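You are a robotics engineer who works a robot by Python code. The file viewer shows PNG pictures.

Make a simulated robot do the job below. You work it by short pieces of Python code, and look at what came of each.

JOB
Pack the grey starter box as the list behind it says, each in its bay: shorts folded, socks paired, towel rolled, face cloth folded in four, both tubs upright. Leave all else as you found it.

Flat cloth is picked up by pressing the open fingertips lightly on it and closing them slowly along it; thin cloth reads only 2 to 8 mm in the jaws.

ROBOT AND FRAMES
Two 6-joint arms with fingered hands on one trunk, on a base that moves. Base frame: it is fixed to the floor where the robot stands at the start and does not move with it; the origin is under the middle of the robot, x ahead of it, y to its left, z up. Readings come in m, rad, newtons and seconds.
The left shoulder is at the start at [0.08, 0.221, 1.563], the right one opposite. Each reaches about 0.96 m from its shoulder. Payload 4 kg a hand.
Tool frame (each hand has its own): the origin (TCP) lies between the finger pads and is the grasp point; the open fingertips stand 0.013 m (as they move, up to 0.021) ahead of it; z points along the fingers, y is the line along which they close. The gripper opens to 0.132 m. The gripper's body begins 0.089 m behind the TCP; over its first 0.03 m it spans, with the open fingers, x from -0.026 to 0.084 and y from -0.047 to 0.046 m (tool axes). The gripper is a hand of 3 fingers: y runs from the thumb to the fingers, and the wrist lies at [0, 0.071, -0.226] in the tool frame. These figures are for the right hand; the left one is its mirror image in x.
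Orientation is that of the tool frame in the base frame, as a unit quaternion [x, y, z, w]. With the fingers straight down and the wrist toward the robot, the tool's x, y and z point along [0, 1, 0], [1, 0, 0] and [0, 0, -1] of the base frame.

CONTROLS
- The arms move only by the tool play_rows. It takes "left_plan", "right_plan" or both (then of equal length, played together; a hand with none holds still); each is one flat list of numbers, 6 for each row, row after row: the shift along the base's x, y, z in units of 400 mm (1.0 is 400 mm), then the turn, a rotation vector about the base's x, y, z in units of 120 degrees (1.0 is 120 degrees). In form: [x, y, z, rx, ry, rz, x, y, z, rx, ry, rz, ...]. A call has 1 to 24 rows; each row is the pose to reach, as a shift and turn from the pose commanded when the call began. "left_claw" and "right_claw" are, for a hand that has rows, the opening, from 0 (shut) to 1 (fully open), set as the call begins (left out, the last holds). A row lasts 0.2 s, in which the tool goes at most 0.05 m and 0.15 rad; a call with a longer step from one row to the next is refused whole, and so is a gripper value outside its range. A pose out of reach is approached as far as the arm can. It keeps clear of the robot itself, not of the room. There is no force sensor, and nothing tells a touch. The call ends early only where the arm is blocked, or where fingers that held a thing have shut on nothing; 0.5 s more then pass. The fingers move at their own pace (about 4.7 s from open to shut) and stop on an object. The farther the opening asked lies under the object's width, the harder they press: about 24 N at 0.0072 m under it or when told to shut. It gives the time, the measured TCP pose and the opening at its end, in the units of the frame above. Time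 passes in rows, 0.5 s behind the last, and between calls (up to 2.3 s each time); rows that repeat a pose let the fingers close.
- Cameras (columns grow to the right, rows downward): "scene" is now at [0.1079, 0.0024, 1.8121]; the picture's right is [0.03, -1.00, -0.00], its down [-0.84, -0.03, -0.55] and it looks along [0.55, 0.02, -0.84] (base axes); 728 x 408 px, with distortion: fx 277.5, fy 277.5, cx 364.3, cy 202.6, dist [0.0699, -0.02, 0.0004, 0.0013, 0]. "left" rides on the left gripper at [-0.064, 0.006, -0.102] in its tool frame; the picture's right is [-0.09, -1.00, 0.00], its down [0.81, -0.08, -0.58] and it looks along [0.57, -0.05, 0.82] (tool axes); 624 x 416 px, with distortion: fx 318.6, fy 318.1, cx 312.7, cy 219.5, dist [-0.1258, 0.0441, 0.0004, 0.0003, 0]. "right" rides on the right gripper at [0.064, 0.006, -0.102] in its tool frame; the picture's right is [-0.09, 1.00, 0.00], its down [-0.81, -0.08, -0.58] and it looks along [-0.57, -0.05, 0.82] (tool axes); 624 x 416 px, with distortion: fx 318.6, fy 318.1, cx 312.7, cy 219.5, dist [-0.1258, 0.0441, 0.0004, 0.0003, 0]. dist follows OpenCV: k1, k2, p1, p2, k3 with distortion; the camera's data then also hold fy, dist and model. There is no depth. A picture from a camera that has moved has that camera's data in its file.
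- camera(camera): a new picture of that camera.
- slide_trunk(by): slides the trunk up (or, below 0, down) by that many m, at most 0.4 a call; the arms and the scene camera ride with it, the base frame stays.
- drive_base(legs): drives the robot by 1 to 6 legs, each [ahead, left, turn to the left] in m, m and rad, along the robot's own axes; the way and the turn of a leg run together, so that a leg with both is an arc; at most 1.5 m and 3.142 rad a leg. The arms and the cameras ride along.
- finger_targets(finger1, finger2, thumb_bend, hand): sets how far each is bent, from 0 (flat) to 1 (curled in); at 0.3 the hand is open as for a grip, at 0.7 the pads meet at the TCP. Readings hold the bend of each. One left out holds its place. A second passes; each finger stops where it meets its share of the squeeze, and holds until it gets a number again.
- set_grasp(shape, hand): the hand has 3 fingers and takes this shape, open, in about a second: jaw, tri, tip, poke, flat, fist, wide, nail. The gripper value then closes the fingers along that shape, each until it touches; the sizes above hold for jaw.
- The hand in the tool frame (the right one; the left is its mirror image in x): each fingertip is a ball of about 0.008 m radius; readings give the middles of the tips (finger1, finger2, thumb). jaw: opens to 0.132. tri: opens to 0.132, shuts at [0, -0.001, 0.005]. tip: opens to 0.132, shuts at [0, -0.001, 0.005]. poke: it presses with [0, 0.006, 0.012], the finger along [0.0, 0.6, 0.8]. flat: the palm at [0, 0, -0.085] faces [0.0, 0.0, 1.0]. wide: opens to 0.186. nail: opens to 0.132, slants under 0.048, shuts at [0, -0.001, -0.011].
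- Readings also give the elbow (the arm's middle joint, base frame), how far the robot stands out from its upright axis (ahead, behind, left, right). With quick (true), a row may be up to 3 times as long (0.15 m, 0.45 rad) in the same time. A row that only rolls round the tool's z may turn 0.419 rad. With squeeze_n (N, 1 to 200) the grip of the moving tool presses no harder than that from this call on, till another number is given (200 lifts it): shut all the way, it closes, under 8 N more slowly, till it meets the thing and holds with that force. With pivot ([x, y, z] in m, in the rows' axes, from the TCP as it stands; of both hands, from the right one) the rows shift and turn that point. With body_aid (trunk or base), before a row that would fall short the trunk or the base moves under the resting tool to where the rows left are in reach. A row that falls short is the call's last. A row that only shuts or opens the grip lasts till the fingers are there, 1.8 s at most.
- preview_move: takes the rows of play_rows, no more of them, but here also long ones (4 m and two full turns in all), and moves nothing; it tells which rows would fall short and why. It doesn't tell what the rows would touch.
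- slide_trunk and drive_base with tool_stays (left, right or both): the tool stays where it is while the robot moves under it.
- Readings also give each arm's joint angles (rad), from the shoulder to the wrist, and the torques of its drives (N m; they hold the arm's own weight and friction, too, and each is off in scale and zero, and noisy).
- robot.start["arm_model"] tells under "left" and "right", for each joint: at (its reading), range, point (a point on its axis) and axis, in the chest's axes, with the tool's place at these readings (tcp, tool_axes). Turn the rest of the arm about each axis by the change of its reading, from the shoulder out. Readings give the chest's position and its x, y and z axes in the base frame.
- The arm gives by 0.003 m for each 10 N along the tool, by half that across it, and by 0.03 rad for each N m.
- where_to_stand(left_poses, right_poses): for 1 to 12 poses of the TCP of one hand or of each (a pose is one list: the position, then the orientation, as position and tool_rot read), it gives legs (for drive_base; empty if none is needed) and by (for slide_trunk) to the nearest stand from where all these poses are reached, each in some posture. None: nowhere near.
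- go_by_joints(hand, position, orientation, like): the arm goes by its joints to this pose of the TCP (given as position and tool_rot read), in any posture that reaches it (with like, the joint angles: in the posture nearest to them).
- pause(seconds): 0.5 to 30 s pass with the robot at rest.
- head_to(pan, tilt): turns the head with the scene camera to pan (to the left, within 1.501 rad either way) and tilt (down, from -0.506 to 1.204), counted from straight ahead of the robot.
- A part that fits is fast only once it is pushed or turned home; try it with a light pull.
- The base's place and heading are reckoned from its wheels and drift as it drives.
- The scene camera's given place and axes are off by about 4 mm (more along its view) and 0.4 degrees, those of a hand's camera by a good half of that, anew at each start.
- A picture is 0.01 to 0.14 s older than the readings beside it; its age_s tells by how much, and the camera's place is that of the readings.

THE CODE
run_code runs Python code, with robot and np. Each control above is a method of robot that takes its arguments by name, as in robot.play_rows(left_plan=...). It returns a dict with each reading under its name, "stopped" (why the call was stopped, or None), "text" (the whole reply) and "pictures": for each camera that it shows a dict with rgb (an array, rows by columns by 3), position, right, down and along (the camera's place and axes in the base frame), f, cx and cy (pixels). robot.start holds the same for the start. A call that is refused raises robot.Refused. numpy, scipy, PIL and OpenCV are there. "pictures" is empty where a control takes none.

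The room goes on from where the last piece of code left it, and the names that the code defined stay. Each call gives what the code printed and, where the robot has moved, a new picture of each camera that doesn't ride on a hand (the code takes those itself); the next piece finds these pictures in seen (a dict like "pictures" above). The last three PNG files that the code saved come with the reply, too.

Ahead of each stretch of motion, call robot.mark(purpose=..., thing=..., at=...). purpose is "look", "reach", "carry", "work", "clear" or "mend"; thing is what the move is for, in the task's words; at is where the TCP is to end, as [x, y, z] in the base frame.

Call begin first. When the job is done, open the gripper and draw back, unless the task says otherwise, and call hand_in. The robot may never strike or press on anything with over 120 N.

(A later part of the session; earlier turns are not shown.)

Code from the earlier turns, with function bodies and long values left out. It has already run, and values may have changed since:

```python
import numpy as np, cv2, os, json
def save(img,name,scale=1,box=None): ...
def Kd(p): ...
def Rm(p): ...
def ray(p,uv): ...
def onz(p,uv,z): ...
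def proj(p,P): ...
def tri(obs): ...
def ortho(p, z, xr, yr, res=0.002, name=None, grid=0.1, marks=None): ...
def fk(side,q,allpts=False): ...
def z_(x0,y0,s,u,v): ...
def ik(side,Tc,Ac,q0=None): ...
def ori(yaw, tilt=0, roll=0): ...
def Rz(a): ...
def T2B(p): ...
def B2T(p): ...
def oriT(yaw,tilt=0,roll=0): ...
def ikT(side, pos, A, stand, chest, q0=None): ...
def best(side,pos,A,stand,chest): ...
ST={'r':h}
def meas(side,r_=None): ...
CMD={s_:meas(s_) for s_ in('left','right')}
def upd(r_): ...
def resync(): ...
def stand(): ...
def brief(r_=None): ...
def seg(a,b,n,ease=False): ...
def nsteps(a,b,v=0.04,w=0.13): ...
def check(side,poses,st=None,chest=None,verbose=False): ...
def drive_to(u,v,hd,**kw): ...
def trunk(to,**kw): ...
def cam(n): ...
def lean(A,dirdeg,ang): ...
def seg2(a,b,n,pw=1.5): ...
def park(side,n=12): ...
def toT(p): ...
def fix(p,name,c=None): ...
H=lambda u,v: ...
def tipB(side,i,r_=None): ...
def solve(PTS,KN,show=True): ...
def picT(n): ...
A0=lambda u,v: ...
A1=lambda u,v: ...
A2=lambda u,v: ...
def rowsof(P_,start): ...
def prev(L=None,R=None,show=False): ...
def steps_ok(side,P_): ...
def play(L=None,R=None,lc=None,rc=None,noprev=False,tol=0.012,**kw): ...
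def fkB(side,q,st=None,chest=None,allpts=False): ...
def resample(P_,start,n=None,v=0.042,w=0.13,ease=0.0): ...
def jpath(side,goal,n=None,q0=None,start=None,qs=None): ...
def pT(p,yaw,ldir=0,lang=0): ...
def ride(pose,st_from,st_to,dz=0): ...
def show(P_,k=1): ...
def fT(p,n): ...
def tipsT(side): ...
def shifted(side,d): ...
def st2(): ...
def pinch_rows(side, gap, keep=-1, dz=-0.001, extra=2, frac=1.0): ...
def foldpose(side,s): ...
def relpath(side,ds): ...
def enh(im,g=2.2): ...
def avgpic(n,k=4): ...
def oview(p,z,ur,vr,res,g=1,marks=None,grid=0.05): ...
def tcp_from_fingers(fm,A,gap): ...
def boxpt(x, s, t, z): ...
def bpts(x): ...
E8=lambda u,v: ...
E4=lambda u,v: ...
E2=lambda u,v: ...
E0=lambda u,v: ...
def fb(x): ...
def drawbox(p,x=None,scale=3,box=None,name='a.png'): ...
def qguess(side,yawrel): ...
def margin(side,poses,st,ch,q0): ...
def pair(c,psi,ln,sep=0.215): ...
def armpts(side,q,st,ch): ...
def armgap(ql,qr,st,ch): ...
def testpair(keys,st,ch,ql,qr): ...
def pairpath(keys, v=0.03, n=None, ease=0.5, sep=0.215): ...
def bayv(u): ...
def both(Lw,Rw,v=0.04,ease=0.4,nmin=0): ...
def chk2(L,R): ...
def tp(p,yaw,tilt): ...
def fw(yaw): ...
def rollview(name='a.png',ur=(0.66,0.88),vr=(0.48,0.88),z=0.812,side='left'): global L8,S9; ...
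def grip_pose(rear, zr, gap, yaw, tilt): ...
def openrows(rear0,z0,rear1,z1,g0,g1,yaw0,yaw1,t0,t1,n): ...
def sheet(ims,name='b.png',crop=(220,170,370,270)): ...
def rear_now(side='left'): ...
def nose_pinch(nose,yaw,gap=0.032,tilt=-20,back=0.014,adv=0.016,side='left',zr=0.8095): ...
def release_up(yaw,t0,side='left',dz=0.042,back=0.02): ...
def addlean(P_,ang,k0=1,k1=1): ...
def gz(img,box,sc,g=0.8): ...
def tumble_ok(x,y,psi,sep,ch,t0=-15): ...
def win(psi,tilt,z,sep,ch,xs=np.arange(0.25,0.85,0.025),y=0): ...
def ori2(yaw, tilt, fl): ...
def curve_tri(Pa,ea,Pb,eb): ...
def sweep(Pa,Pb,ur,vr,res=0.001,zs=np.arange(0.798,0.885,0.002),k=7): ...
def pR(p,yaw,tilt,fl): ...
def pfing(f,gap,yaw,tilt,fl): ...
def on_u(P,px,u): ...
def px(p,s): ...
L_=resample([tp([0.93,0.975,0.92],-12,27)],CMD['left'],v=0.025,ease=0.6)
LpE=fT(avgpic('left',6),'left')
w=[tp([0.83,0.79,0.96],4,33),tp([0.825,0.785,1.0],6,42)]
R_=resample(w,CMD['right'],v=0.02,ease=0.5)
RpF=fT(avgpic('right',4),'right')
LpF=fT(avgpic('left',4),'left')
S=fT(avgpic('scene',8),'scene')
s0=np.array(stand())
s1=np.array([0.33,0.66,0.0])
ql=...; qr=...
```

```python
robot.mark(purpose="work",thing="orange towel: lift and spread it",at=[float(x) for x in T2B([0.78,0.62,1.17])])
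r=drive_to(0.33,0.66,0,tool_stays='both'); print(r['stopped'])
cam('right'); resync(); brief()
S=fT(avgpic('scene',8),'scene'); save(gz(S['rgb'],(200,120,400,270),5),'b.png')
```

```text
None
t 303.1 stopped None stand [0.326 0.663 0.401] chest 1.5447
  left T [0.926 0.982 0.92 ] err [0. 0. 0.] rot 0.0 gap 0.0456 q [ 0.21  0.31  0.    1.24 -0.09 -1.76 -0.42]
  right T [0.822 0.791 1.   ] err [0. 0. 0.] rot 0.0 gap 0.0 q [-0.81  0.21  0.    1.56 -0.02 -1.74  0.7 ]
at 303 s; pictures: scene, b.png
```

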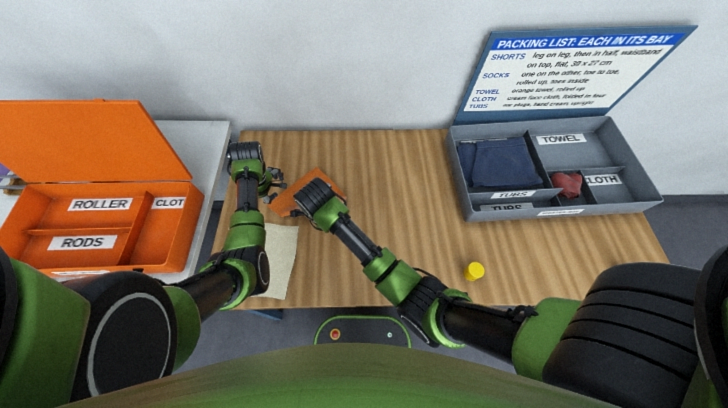

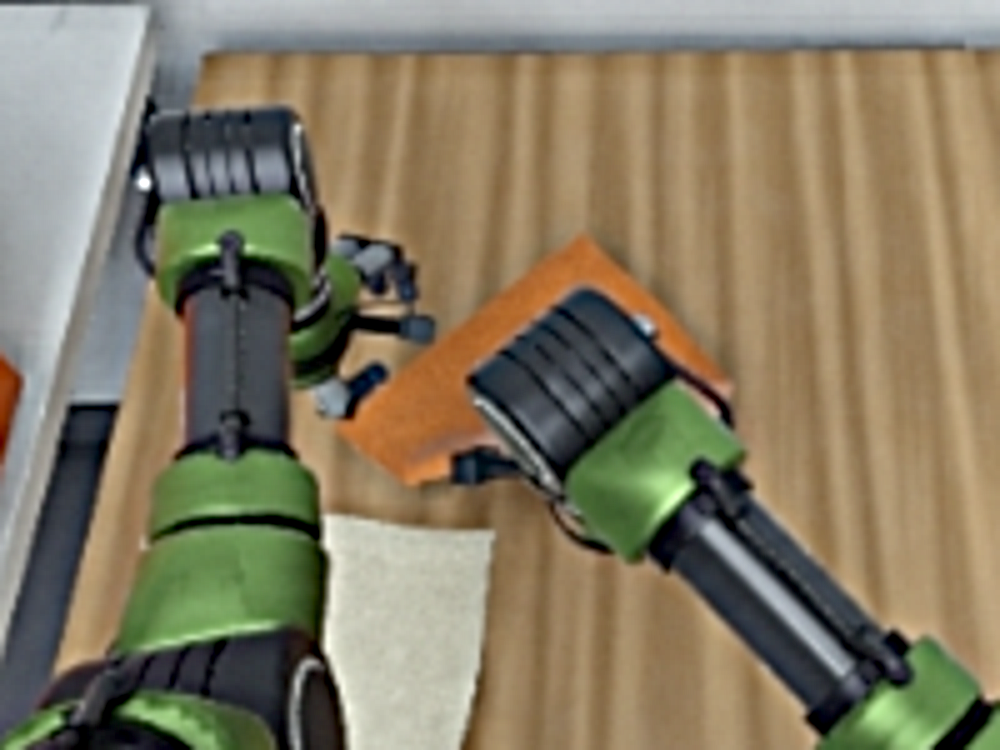

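```python
w=[tp([0.81,0.775,1.07],4,50),tp([0.80,0.72,1.14],2,56),tp([0.80,0.60,1.17],0,58)]
R_=resample(w,CMD['right'],v=0.035,ease=0.6); chk2([CMD['left']],R_)
play(None,R_); brief(); cam('right'); RpF=fT(avgpic('right',4),'right'); save(RpF['rgb'],'a.png',1.6)
S=fT(avgpic('scene',8),'scene'); save(gz(S['rgb'],(270,130,450,280),6),'b.png')
```

```text
left worst 0.0 jump 0 min [ 0.21  0.31  0.    1.24 -0.09 -1.76 -0.43] max [ 0.21  0.31  0.    1.24 -0.09 -1.76 -0.43]
right worst 0.0 jump 0.11 min [-0.86 -0.13  0.    1.61 -0.21 -1.97  0.49] max [-0.58  0.2   0.    2.37 -0.04 -1.76  0.76]
arm gap 0.056 rows 11
t 305.8 stopped None stand [0.326 0.663 0.401] chest 1.5447
  left T [0.925 0.981 0.92 ] err [-0.5 -0.9  0.3] rot 0.0 gap 0.0456 q [ 0.21  0.31  0.    1.24 -0.09 -1.76 -0.42]
  right T [0.8   0.599 1.171] err [-0.  -0.7  0.7] rot 0.2 gap 0.0 q [-0.57 -0.13  0.    2.37 -0.19 -1.97  0.48]
at 308 s; pictures: scene, a.png, b.png
```

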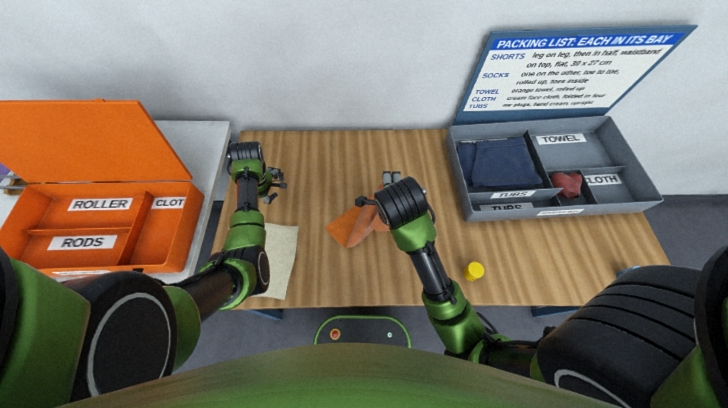

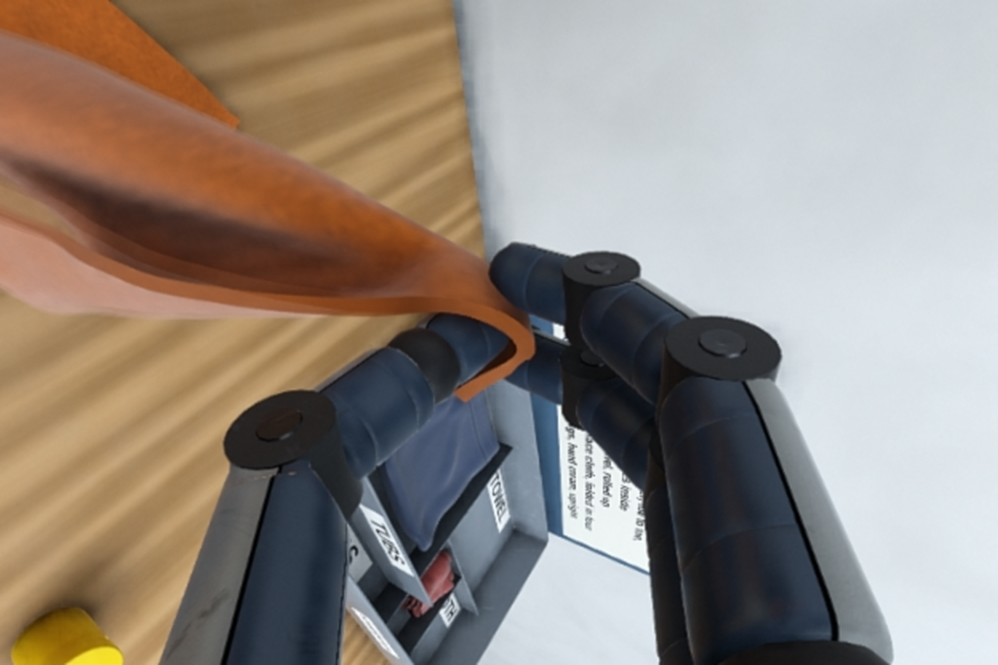

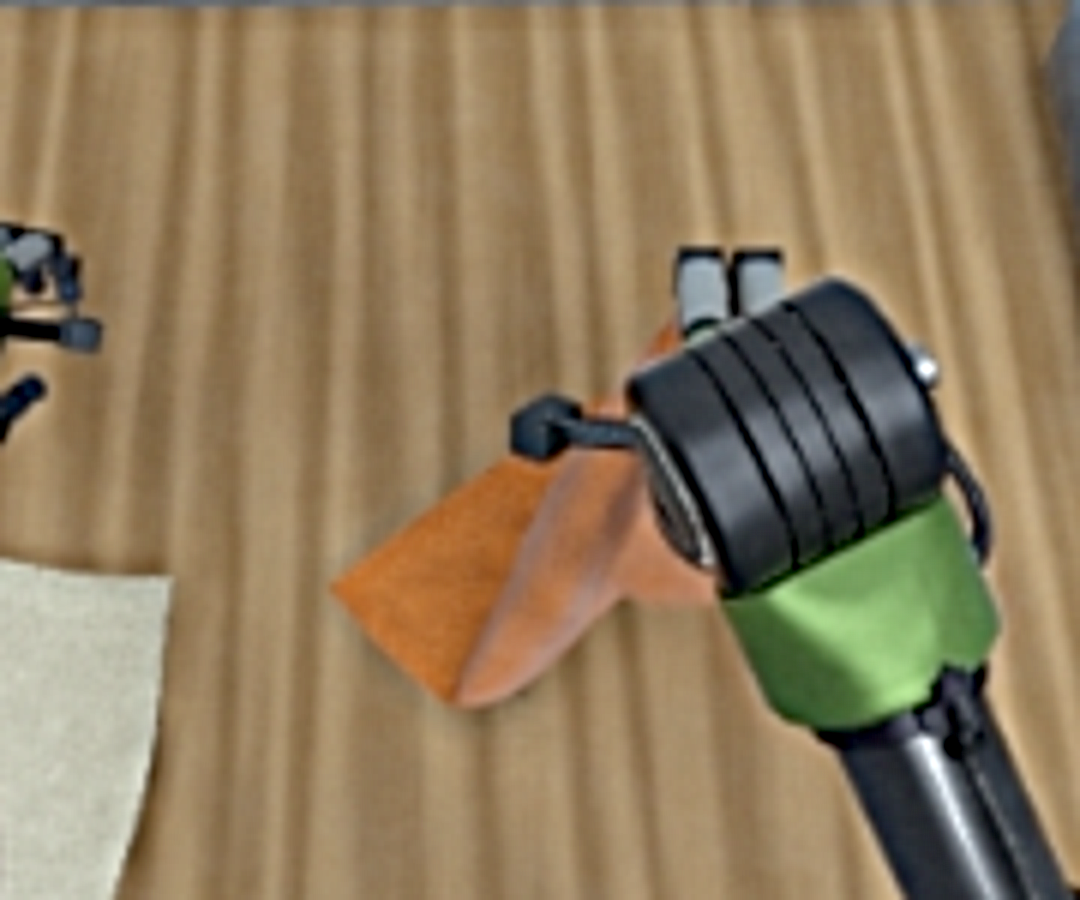

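```python
robot.mark(purpose="reach",thing="orange towel: near left corner",at=[float(x) for x in T2B([0.76,0.62,0.97])])
for z in (0.9,0.93,0.96,1.0): print(z,[np.round(onz(S,px(p,6)+[270,130],z)[:2],3).tolist() for p in [(625,597),(715,600),(620,530)]], [np.round(onz(RpF,px(p,1.6),z)[:2],3).tolist() for p in [(0,220),(40,305),(100,275),(300,300)]])
print(np.round(onz(S,px((332,587),6)+[270,130],0.803),3),np.round(onz(S,px((460,708),6)+[270,130],0.803),3),np.round(onz(RpF,px((238,125),1.6),0.803),3))
w=[pR([0.85,0.90,0.96],-5,27,30),pR([0.76,0.76,0.98],0,22,68)]
L_=resample(w,CMD['left'],v=0.035,ease=0.6); chk2(L_,[CMD['right']])
```

```text
0.9 [[0.774, 0.63], [0.773, 0.579], [0.815, 0.633]] [[0.77, 0.61], [0.763, 0.565], [0.796, 0.567], [0.914, 0.488]]
0.93 [[0.762, 0.631], [0.761, 0.582], [0.802, 0.634]] [[0.765, 0.615], [0.759, 0.574], [0.789, 0.576], [0.895, 0.504]]
0.96 [[0.75, 0.633], [0.749, 0.585], [0.789, 0.635]] [[0.76, 0.62], [0.754, 0.583], [0.781, 0.585], [0.877, 0.52]]
1.0 [[0.734, 0.634], [0.733, 0.589], [0.771, 0.637]] [[0.753, 0.627], [0.748, 0.595], [0.771, 0.597], [0.853, 0.542]]
[0.816 0.811 0.803] [0.739 0.727 0.803] [0.968 0.609 0.803]
   left 5 [0.849 0.899 0.96 ] [ 0.31  0.12  0.    1.5   0.42 -2.   -0.36] 0.0087
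   left 6 [0.832 0.873 0.964] [ 0.31  0.07  0.    1.52  0.54 -2.   -0.34] 0.0131
   left 7 [0.816 0.847 0.968] [ 0.31  0.03  0.    1.53  0.66 -2.   -0.32] 0.0155
   left 8 [0.801 0.824 0.971] [ 0.3  -0.01  0.    1.53  0.77 -2.   -0.31] 0.0161
   left 9 [0.787 0.802 0.974] [ 0.29 -0.04  0.    1.52  0.86 -2.   -0.3 ] 0.0154
   left 10 [0.776 0.784 0.977] [ 0.28 -0.06  0.    1.5   0.94 -2.   -0.3 ] 0.014
   left 11 [0.766 0.77  0.979] [ 0.27 -0.08  0.    1.49  1.01 -2.   -0.3 ] 0.0123
   left 12 [0.76 0.76 0.98] [ 0.26 -0.09  0.    1.47  1.05 -2.   -0.3 ] 0.011
left worst 0.0161 jump 0.12 min [ 0.22 -0.09  0.    1.27 -0.05 -2.   -0.43] max [ 0.31  0.29  0.    1.53  1.05 -1.79 -0.3 ]
right worst 0.0 jump 0 min [-0.58 -0.13  0.    2.37 -0.19 -1.97  0.49] max [-0.58 -0.13  0.    2.37 -0.19 -1.97  0.49]
arm gap 0.175 rows 13
at 308 s; pictures: none, as the robot has not moved
```

```python
w=[pR([0.85,0.90,0.96],-5,37,30),pR([0.735,0.745,0.985],0,35,68)]
L_=resample(w,CMD['left'],v=0.035,ease=0.6); chk2(L_,[CMD['right']])
play(L_,None,lc=0.04/0.132); brief(); cam('left'); LpF=fT(avgpic('left',6),'left'); save(gz(LpF['rgb'],(0,0,624,416),2,0.8),'c.png'); print(np.round(LpF['position'],3))
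S=fT(avgpic('scene',8),'scene'); RpF=fT(avgpic('right',4),'right')
```

```text
left worst 0.0 jump 0.12 min [ 0.22 -0.27  0.    1.28 -0.05 -1.9  -0.43] max [ 0.34  0.28  0.    1.67  1.11 -1.78 -0.28]
right worst 0.0 jump 0 min [-0.58 -0.13  0.    2.37 -0.19 -1.97  0.49] max [-0.58 -0.13  0.    2.37 -0.19 -1.97  0.49]
arm gap 0.162 rows 14
t 313.6 stopped None stand [0.326 0.663 0.401] chest 1.5447
  left T [0.735 0.744 0.986] err [-0.2 -1.1  1.1] rot 0.2 gap 0.0393 q [ 0.25 -0.27  0.    1.65  1.11 -1.81 -0.28]
  right T [0.8   0.599 1.171] err [-0.1 -0.8  0.7] rot 0.2 gap 0.0 q [-0.57 -0.12  0.    2.36 -0.19 -1.97  0.48]
[0.682 0.798 1.075]
at 314 s; pictures: scene, c.png
```

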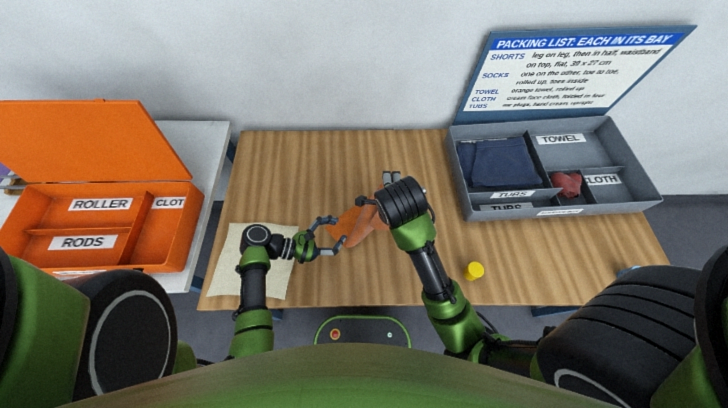

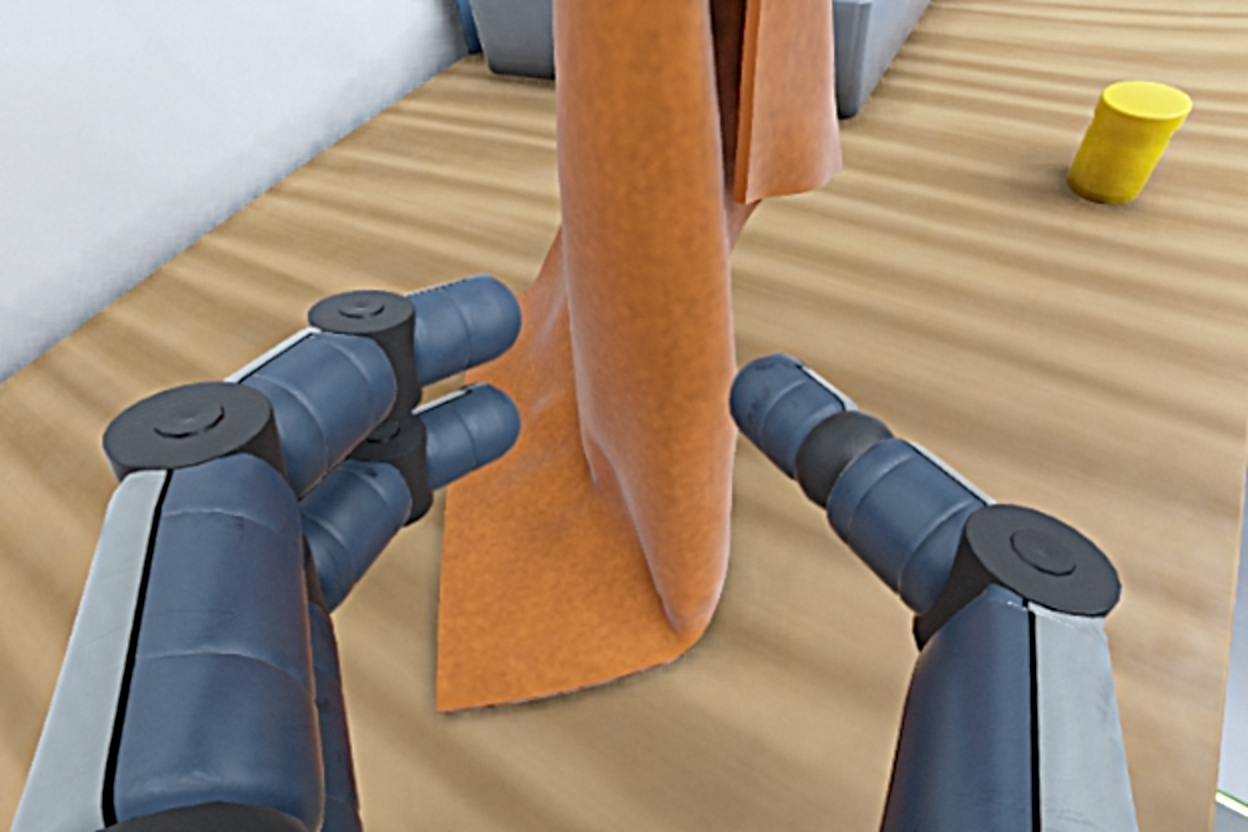

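```python
save(gz(S['rgb'],(335,185,405,255),14),'b.png'); save(gz(RpF['rgb'],(0,0,340,260),4),'a.png')
X,e=tri([(LpF,px((741,203),2)),(S,px((625,597),6)+[270,130])]); print('B',np.round(X,4),e)
d=ray(LpF,px((741,203),2))[0]; o=np.array(LpF['position'])
for t in (0.17,0.19,0.21,0.23,0.25): 
    q=o+d*t; print(t,np.round(q,3),np.round((proj(S,q)[0]+0.5-[335,185])*14),np.round((proj(RpF,q)[0]+0.5)*4))
```

```text
B [0.761 0.634 0.951] [array([11.4,  5.2]), array([-0.5, -2.5])]
0.17 [0.749 0.673 0.982] [370. 585.] [-428.  135.]
0.19 [0.757 0.658 0.971] [436. 572.] [-209.  284.]
0.21 [0.765 0.643 0.96 ] [500. 560.] [-67. 387.]
0.23 [0.773 0.629 0.949] [562. 548.] [ 36. 465.]
0.25 [0.78  0.614 0.938] [623. 536.] [117. 529.]
at 314 s; pictures: b.png, a.png
```

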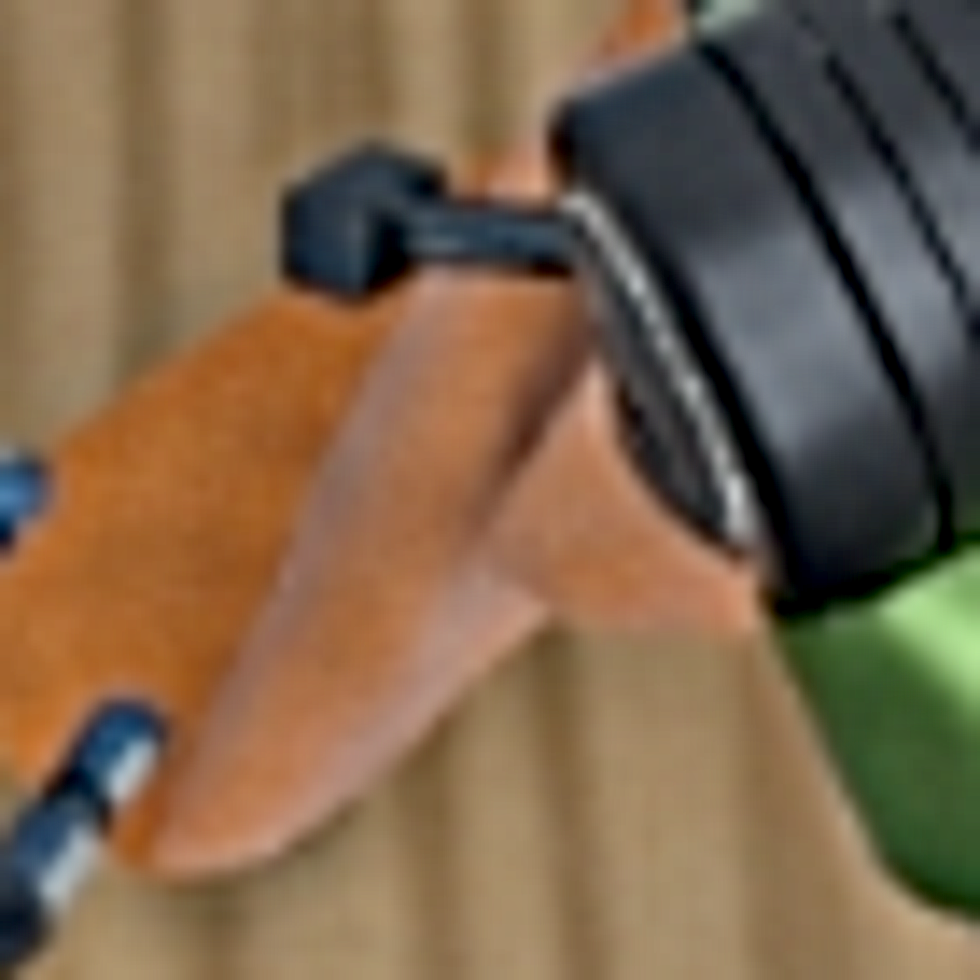

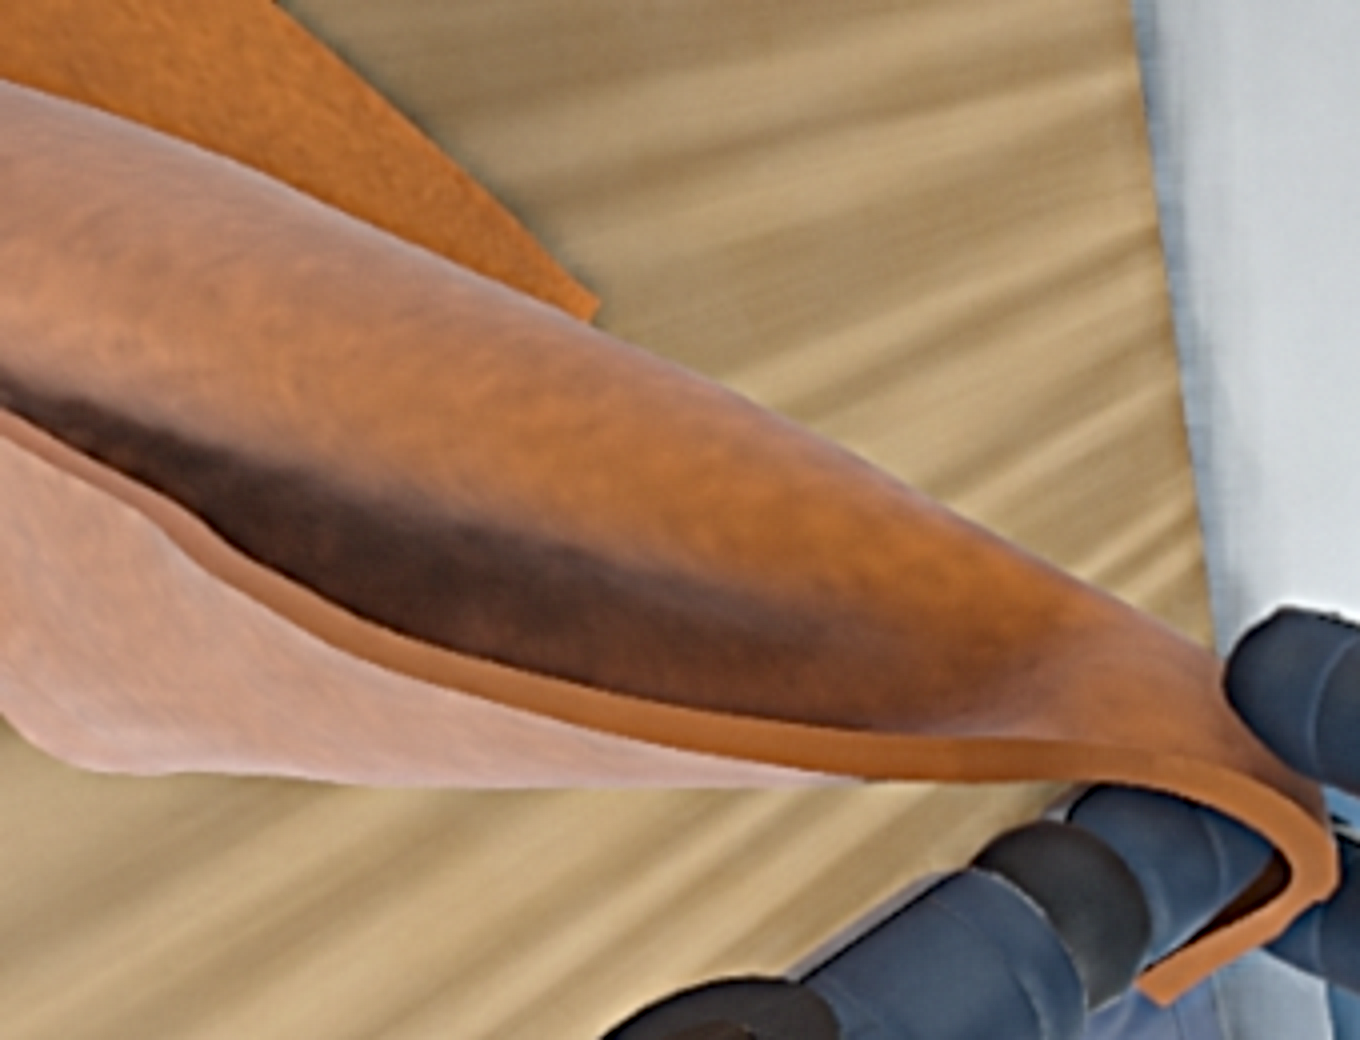

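```python
R_=resample([tp([0.735,0.60,1.17],14,62)],CMD['right'],v=0.015,ease=0.7)
L_=resample([pR([0.675,0.705,0.992],0,33,68)],CMD['left'],n=len(R_),v=0.02,ease=0.7); chk2(L_,R_)
play(L_,R_,lc=0.034/0.132); brief(); cam('left'); cam('left'); LpG=fT(avgpic('left',3),'left'); save(gz(LpG['rgb'],(0,0,624,416),2,0.8),'c.png'); print(np.round(LpG['position'],3))
S=fT(avgpic('scene',6),'scene'); RpF=fT(avgpic('right',3),'right')
save(gz(S['rgb'],(325,205,405,275),12),'b.png'); save(gz(RpF['rgb'],(0,0,340,260),3),'a.png')
```

```text
left worst 0.0 jump 0.03 min [ 0.15 -0.43  0.    1.66  1.11 -1.82 -0.28] max [ 0.25 -0.29  0.    1.79  1.13 -1.75 -0.26]
right worst 0.0 jump 0.05 min [-0.62 -0.39  0.    2.38 -0.18 -1.96  0.32] max [-0.59 -0.15  0.    2.54 -0.14 -1.79  0.48]
arm gap 0.14 rows 7
t 315.9 stopped None stand [0.326 0.663 0.401] chest 1.5447
  left T [0.674 0.704 0.993] err [-1.  -1.5  1.3] rot 0.2 gap 0.0357 q [ 0.13 -0.42  0.    1.78  1.14 -1.74 -0.25]
  right T [0.735 0.599 1.171] err [-0.4 -1.3  0.7] rot 0.3 gap 0.0 q [-0.6  -0.39  0.    2.54 -0.13 -1.78  0.3 ]
[0.625 0.76  1.082]
at 317 s; pictures: scene, c.png, b.png, a.png
```

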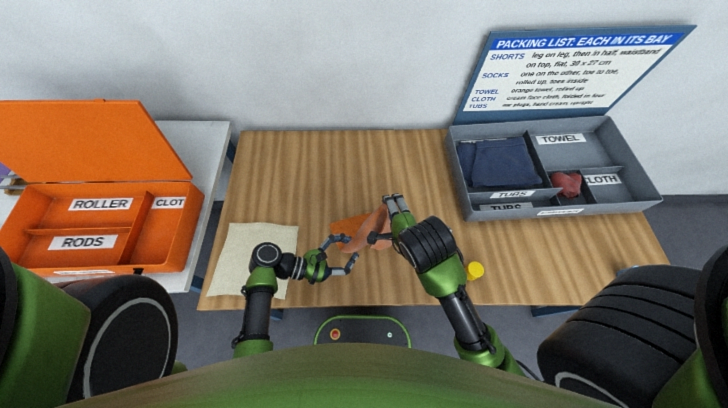

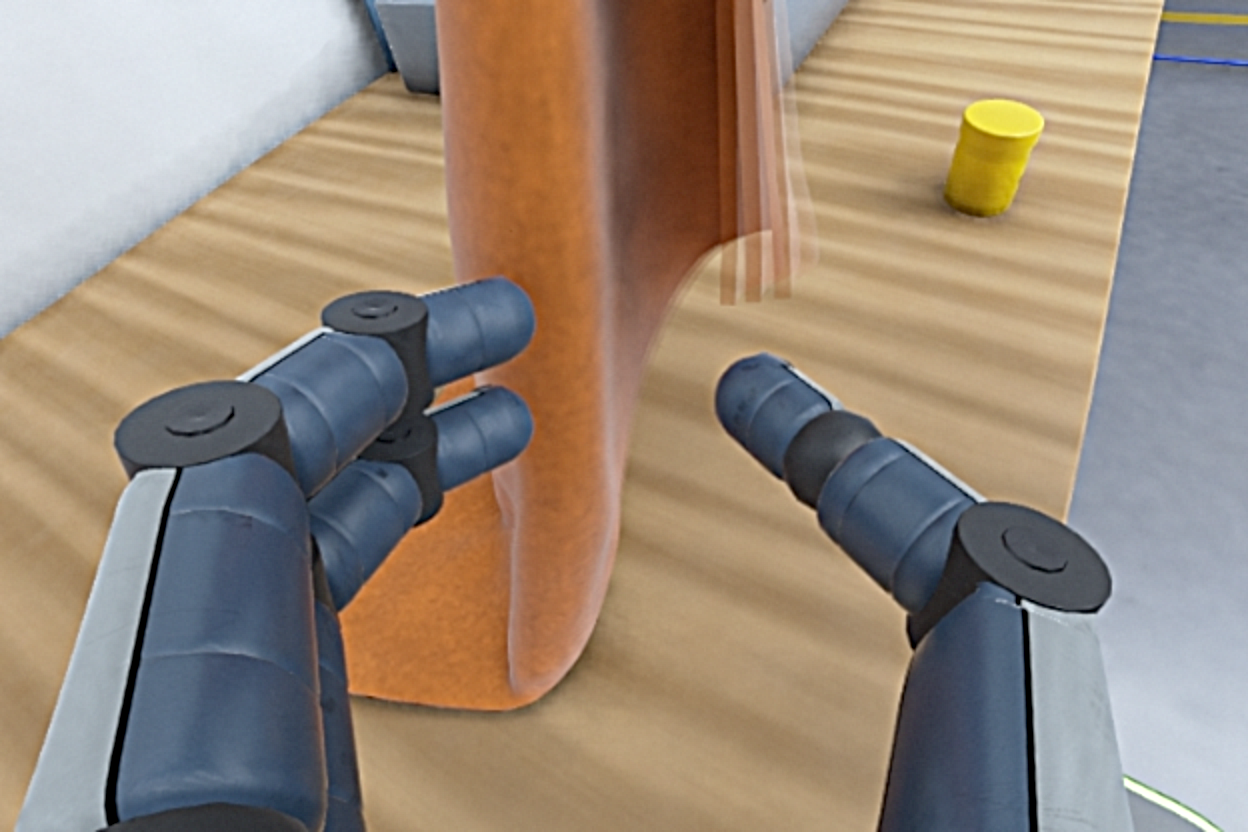

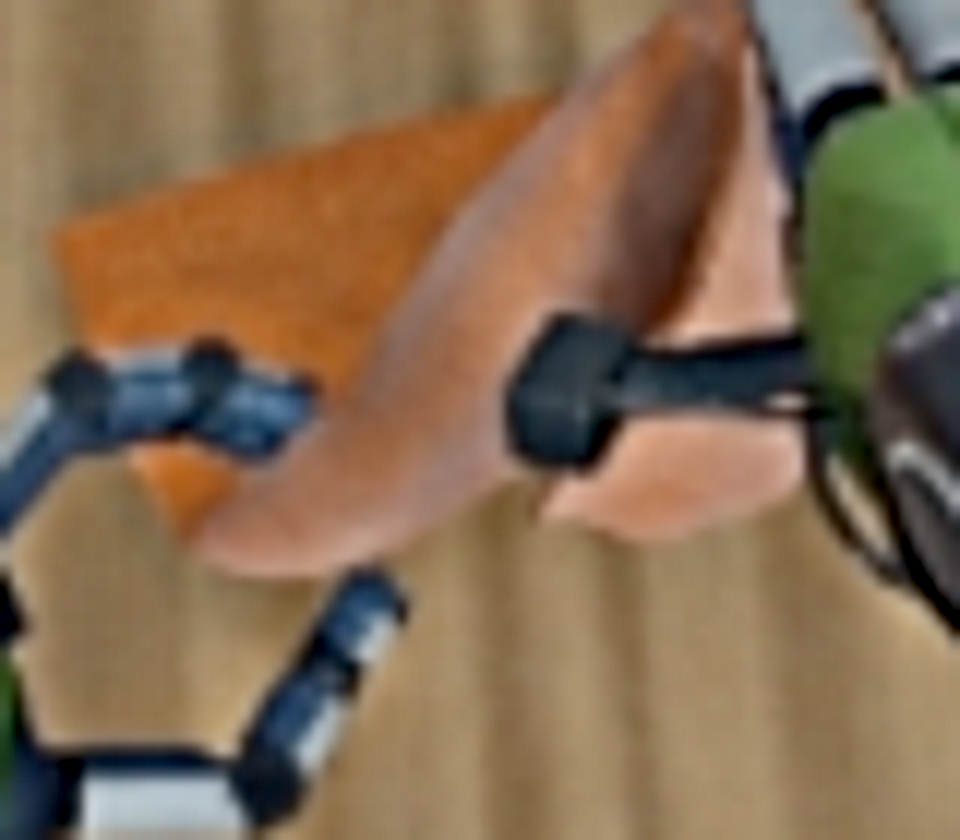

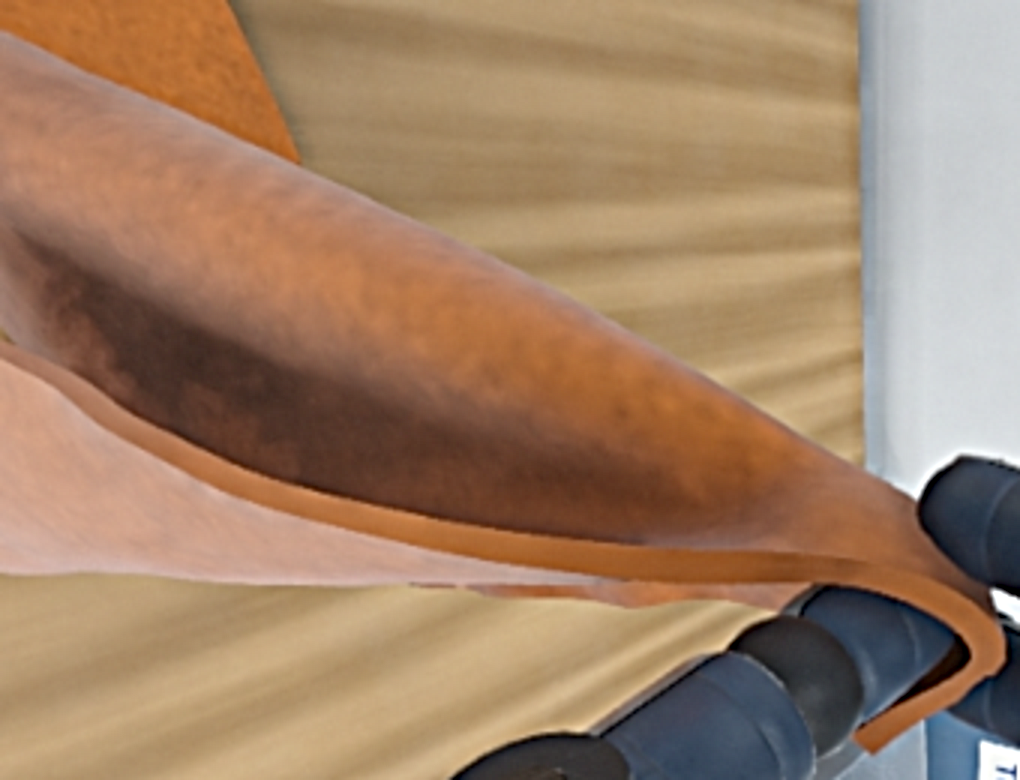

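```python
LpG=fT(avgpic('left',4),'left'); S=fT(avgpic('scene',6),'scene')
save(gz(LpG['rgb'],(200,0,460,240),4,0.8),'c.png'); save(gz(S['rgb'],(345,225,405,265),16),'b.png')
```

```text
at 317 s; pictures: c.png, b.png
```

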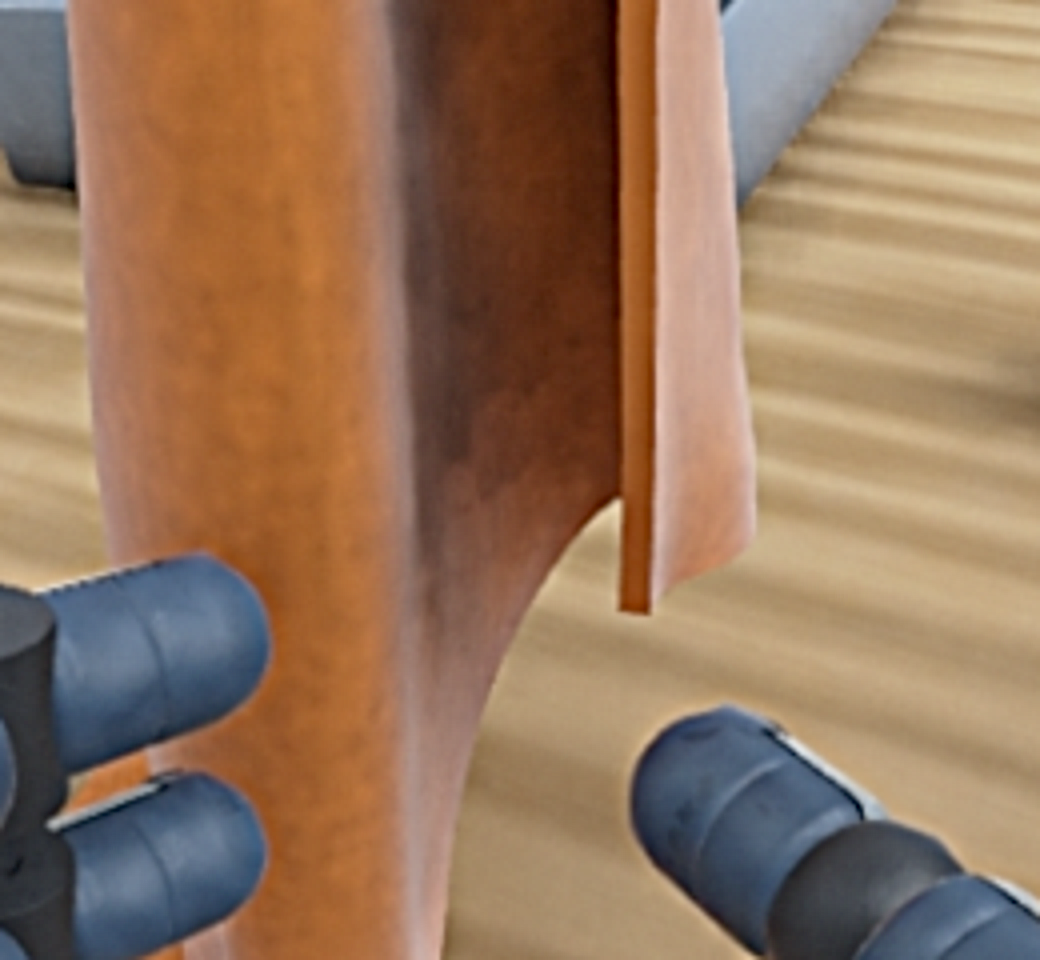

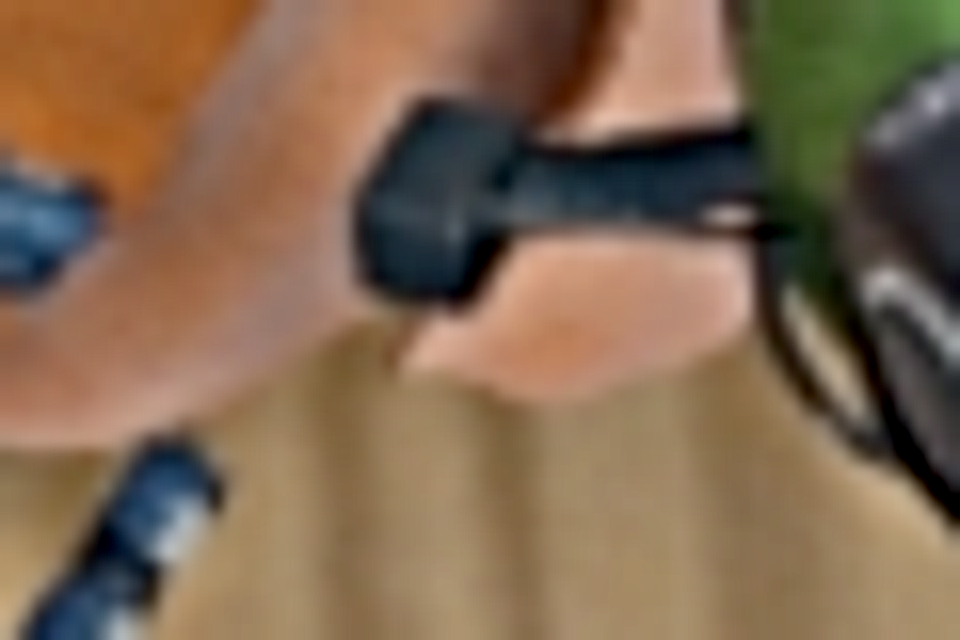

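```python
X,e=tri([(LpG,px((636,613),4)+[200,0]),(S,px((392,372),16)+[345,225])]); print('B',np.round(X,4),e)
d=ray(LpG,px((636,613),4)+[200,0])[0]; o=np.array(LpG['position'])
for t in (0.17,0.18,0.19,0.2,0.21): 
    q=o+d*t; print(t,np.round(q,3),np.round((proj(S,q)[0]+0.5-[345,225])*16),round(np.linalg.norm(q-B2T(CMD['right'][0])),3))
print([np.round((proj(S,t)[0]+0.5-[345,225])*16) for t in tipsT('left')], tipsT('left'))
for z in (0.96,0.97): print([np.round(onz(S,px(p,16)+[345,225],z),3) for p in [(392,372),(450,378),(530,402),(650,375),(745,325)]])
for pp in [(636,300),(636,0),(410,400),(410,0)]:
    print(pp,np.round(on_u(LpG,px(pp,4)+[200,0],0.695),3))
```

```text
B [0.685 0.647 0.966] [array([0.3, 0.1]), array([-0. , -0.1])]
0.17 [0.684 0.649 0.968] [382. 372.] 0.214
0.18 [0.688 0.642 0.962] [415. 366.] 0.218
0.19 [0.691 0.636 0.955] [448. 360.] 0.222
0.2 [0.695 0.629 0.948] [481. 354.] 0.227
0.21 [0.698 0.622 0.941] [512. 348.] 0.233
[array([ 67., 231.]), array([ 19., 269.]), array([175., 494.])] [array([0.697, 0.707, 1.008]), array([0.698, 0.717, 0.986]), array([0.654, 0.687, 0.987])]
[array([0.687, 0.647, 0.96 ]), array([0.686, 0.635, 0.96 ]), array([0.681, 0.62 , 0.96 ]), array([0.687, 0.597, 0.96 ]), array([0.698, 0.578, 0.96 ])]
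[array([0.684, 0.647, 0.97 ]), array([0.683, 0.636, 0.97 ]), array([0.678, 0.621, 0.97 ]), array([0.684, 0.598, 0.97 ]), array([0.694, 0.579, 0.97 ])]
(636, 300) [0.695 0.628 0.999]
(636, 0) [0.695 0.626 1.033]
(410, 400) [0.695 0.674 1.013]
(410, 0) [0.695 0.666 1.046]
at 317 s; pictures: none, as the robot has not moved
```

```python
w=[pfing([0.696,0.685,0.994],0.03,0,29,71),pfing([0.7005,0.657,0.993],0.03,0,26,73)]
L_=resample(w,CMD['left'],v=0.014,ease=0.6); chk2(L_+[pfing([0.70,0.635,0.992],0.03,0,26,73)],[CMD['right']])
play(L_,None,lc=0.03/0.132); cam('left'); cam('left'); LpH=fT(avgpic('left',4),'left'); save(gz(LpH['rgb'],(170,20,470,290),4,0.8),'c.png'); print(tipsT('left'))
S=fT(avgpic('scene',6),'scene'); save(gz(S['rgb'],(345,225,405,265),16),'b.png'); print((proj(LpH,[0.685,0.647,0.966])[0]+0.5-[170,20])*4)
```

```text
left worst 0.0 jump 0.09 min [-0.14 -0.42  0.    1.67  1.14 -1.75 -0.25] max [ 0.13 -0.34  0.    1.77  1.26 -1.62 -0.19]
right worst 0.0 jump 0 min [-0.62 -0.39  0.    2.54 -0.14 -1.79  0.32] max [-0.62 -0.39  0.    2.54 -0.14 -1.79  0.32]
arm gap 0.11 rows 7
[array([0.7  , 0.652, 1.006]), array([0.699, 0.659, 0.982]), array([0.656, 0.638, 0.988])]
[526.125 844.064]
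at 319 s; pictures: scene, c.png, b.png
```

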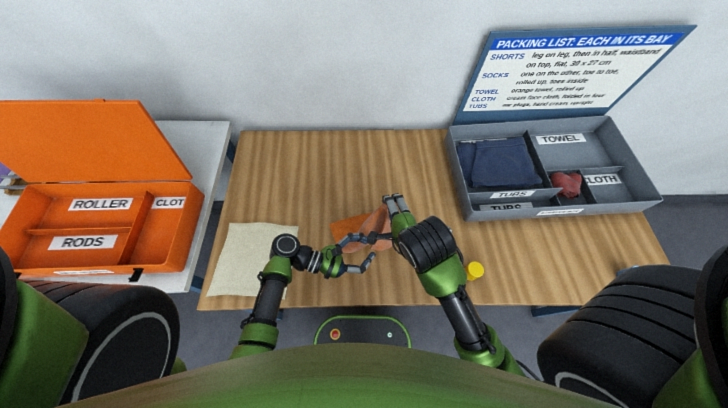

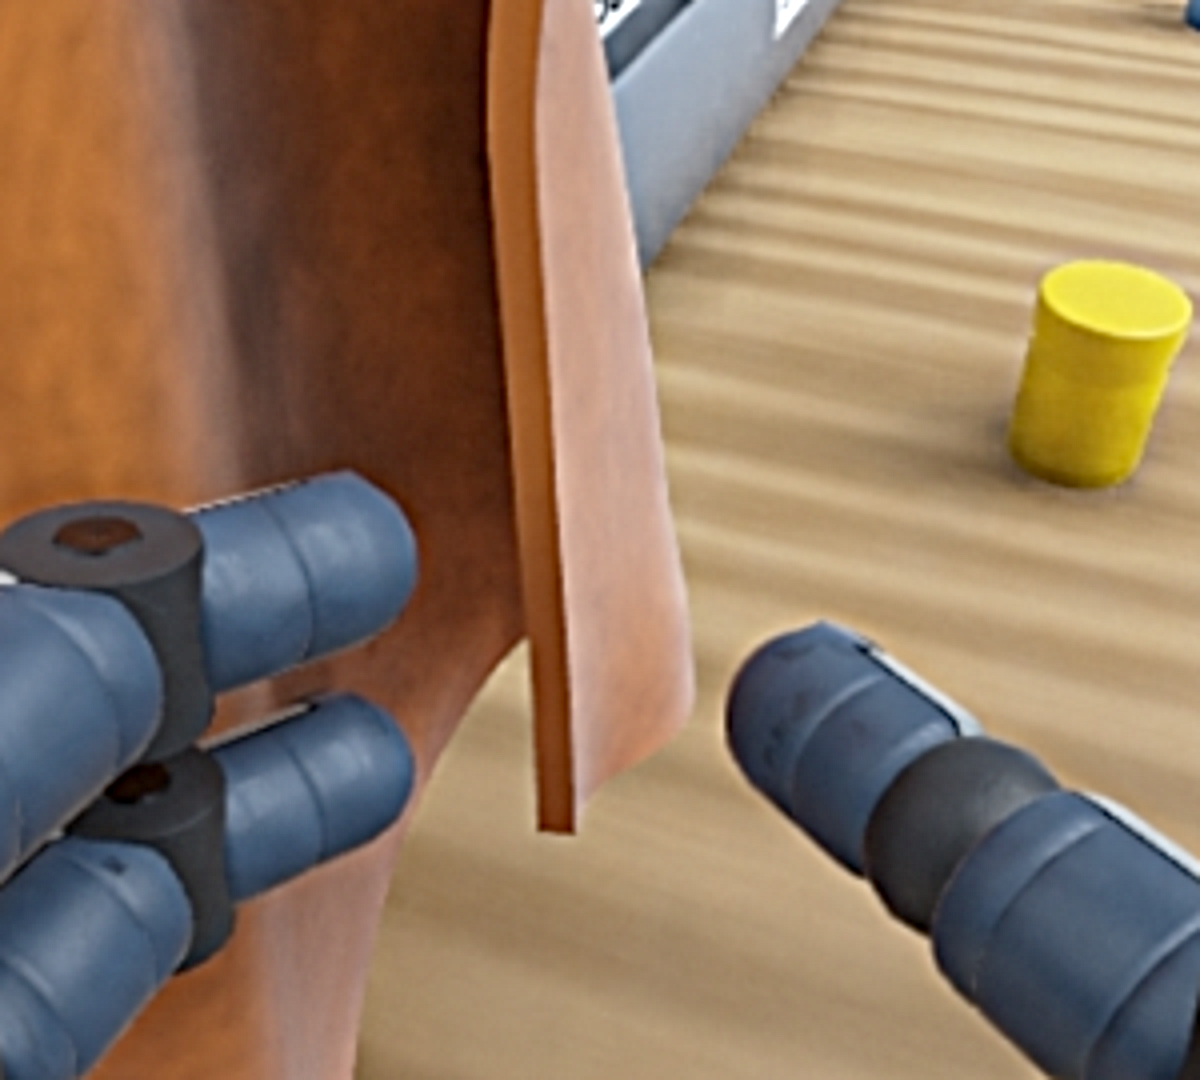

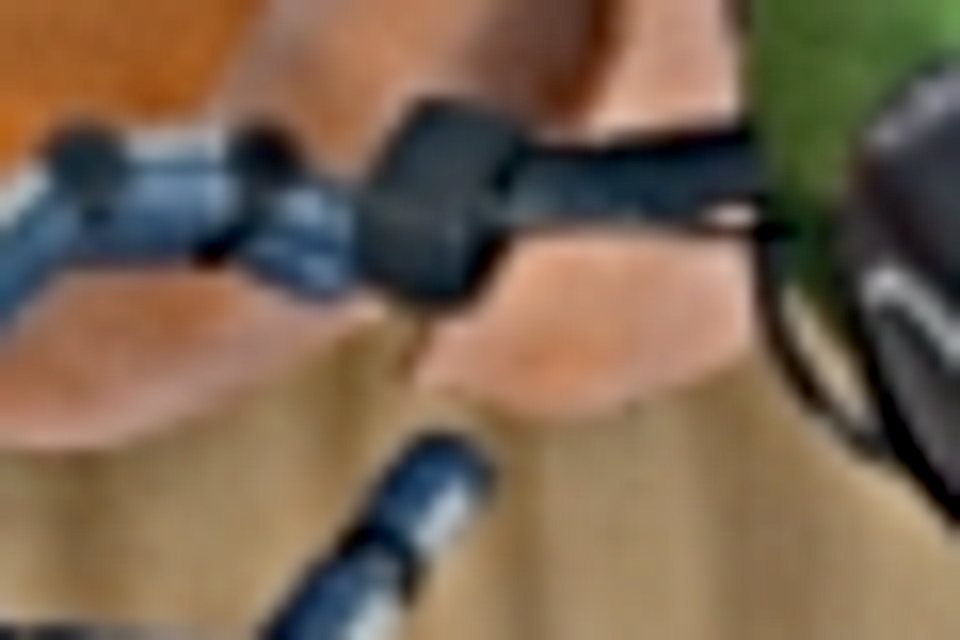

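```python
L_=resample([pfing([0.698,0.634,0.992],0.03,0,25,74)],CMD['left'],n=3,ease=0.5)
play(L_,None); cam('left'); LpH=fT(avgpic('left',2),'left'); A_=gz(LpH['rgb'],(170,20,470,320),3,0.8)
L_=[pfing([0.698-0.0018*i,0.634-0.0012*i,0.992-0.0003*i],max(0.03-0.0056*i,0.003),0,25,74) for i in range(1,6)]; L_+=[L_[-1]]*2
play(L_,None,lc=0); brief(); cam('left'); LpH=fT(avgpic('left',2),'left'); save(np.hstack([A_,gz(LpH['rgb'],(170,20,470,320),3,0.8)]),'c.png'); print(tipsT('left'))
```

```text
t 323.0 stopped None stand [0.326 0.663 0.401] chest 1.5447
  left T [0.677 0.628 0.992] err [-0.8 -1.   0.8] rot 0.1 gap 0.0 q [-0.14 -0.31  0.    1.64  1.27 -1.63 -0.2 ]
  right T [0.735 0.599 1.171] err [-0.1 -1.3  0.5] rot 0.3 gap 0.0 q [-0.6  -0.39  0.    2.54 -0.13 -1.78  0.3 ]
[array([0.682, 0.622, 1.003]), array([0.681, 0.627, 0.979]), array([0.672, 0.621, 0.99 ])]
at 323 s; pictures: scene, c.png
```

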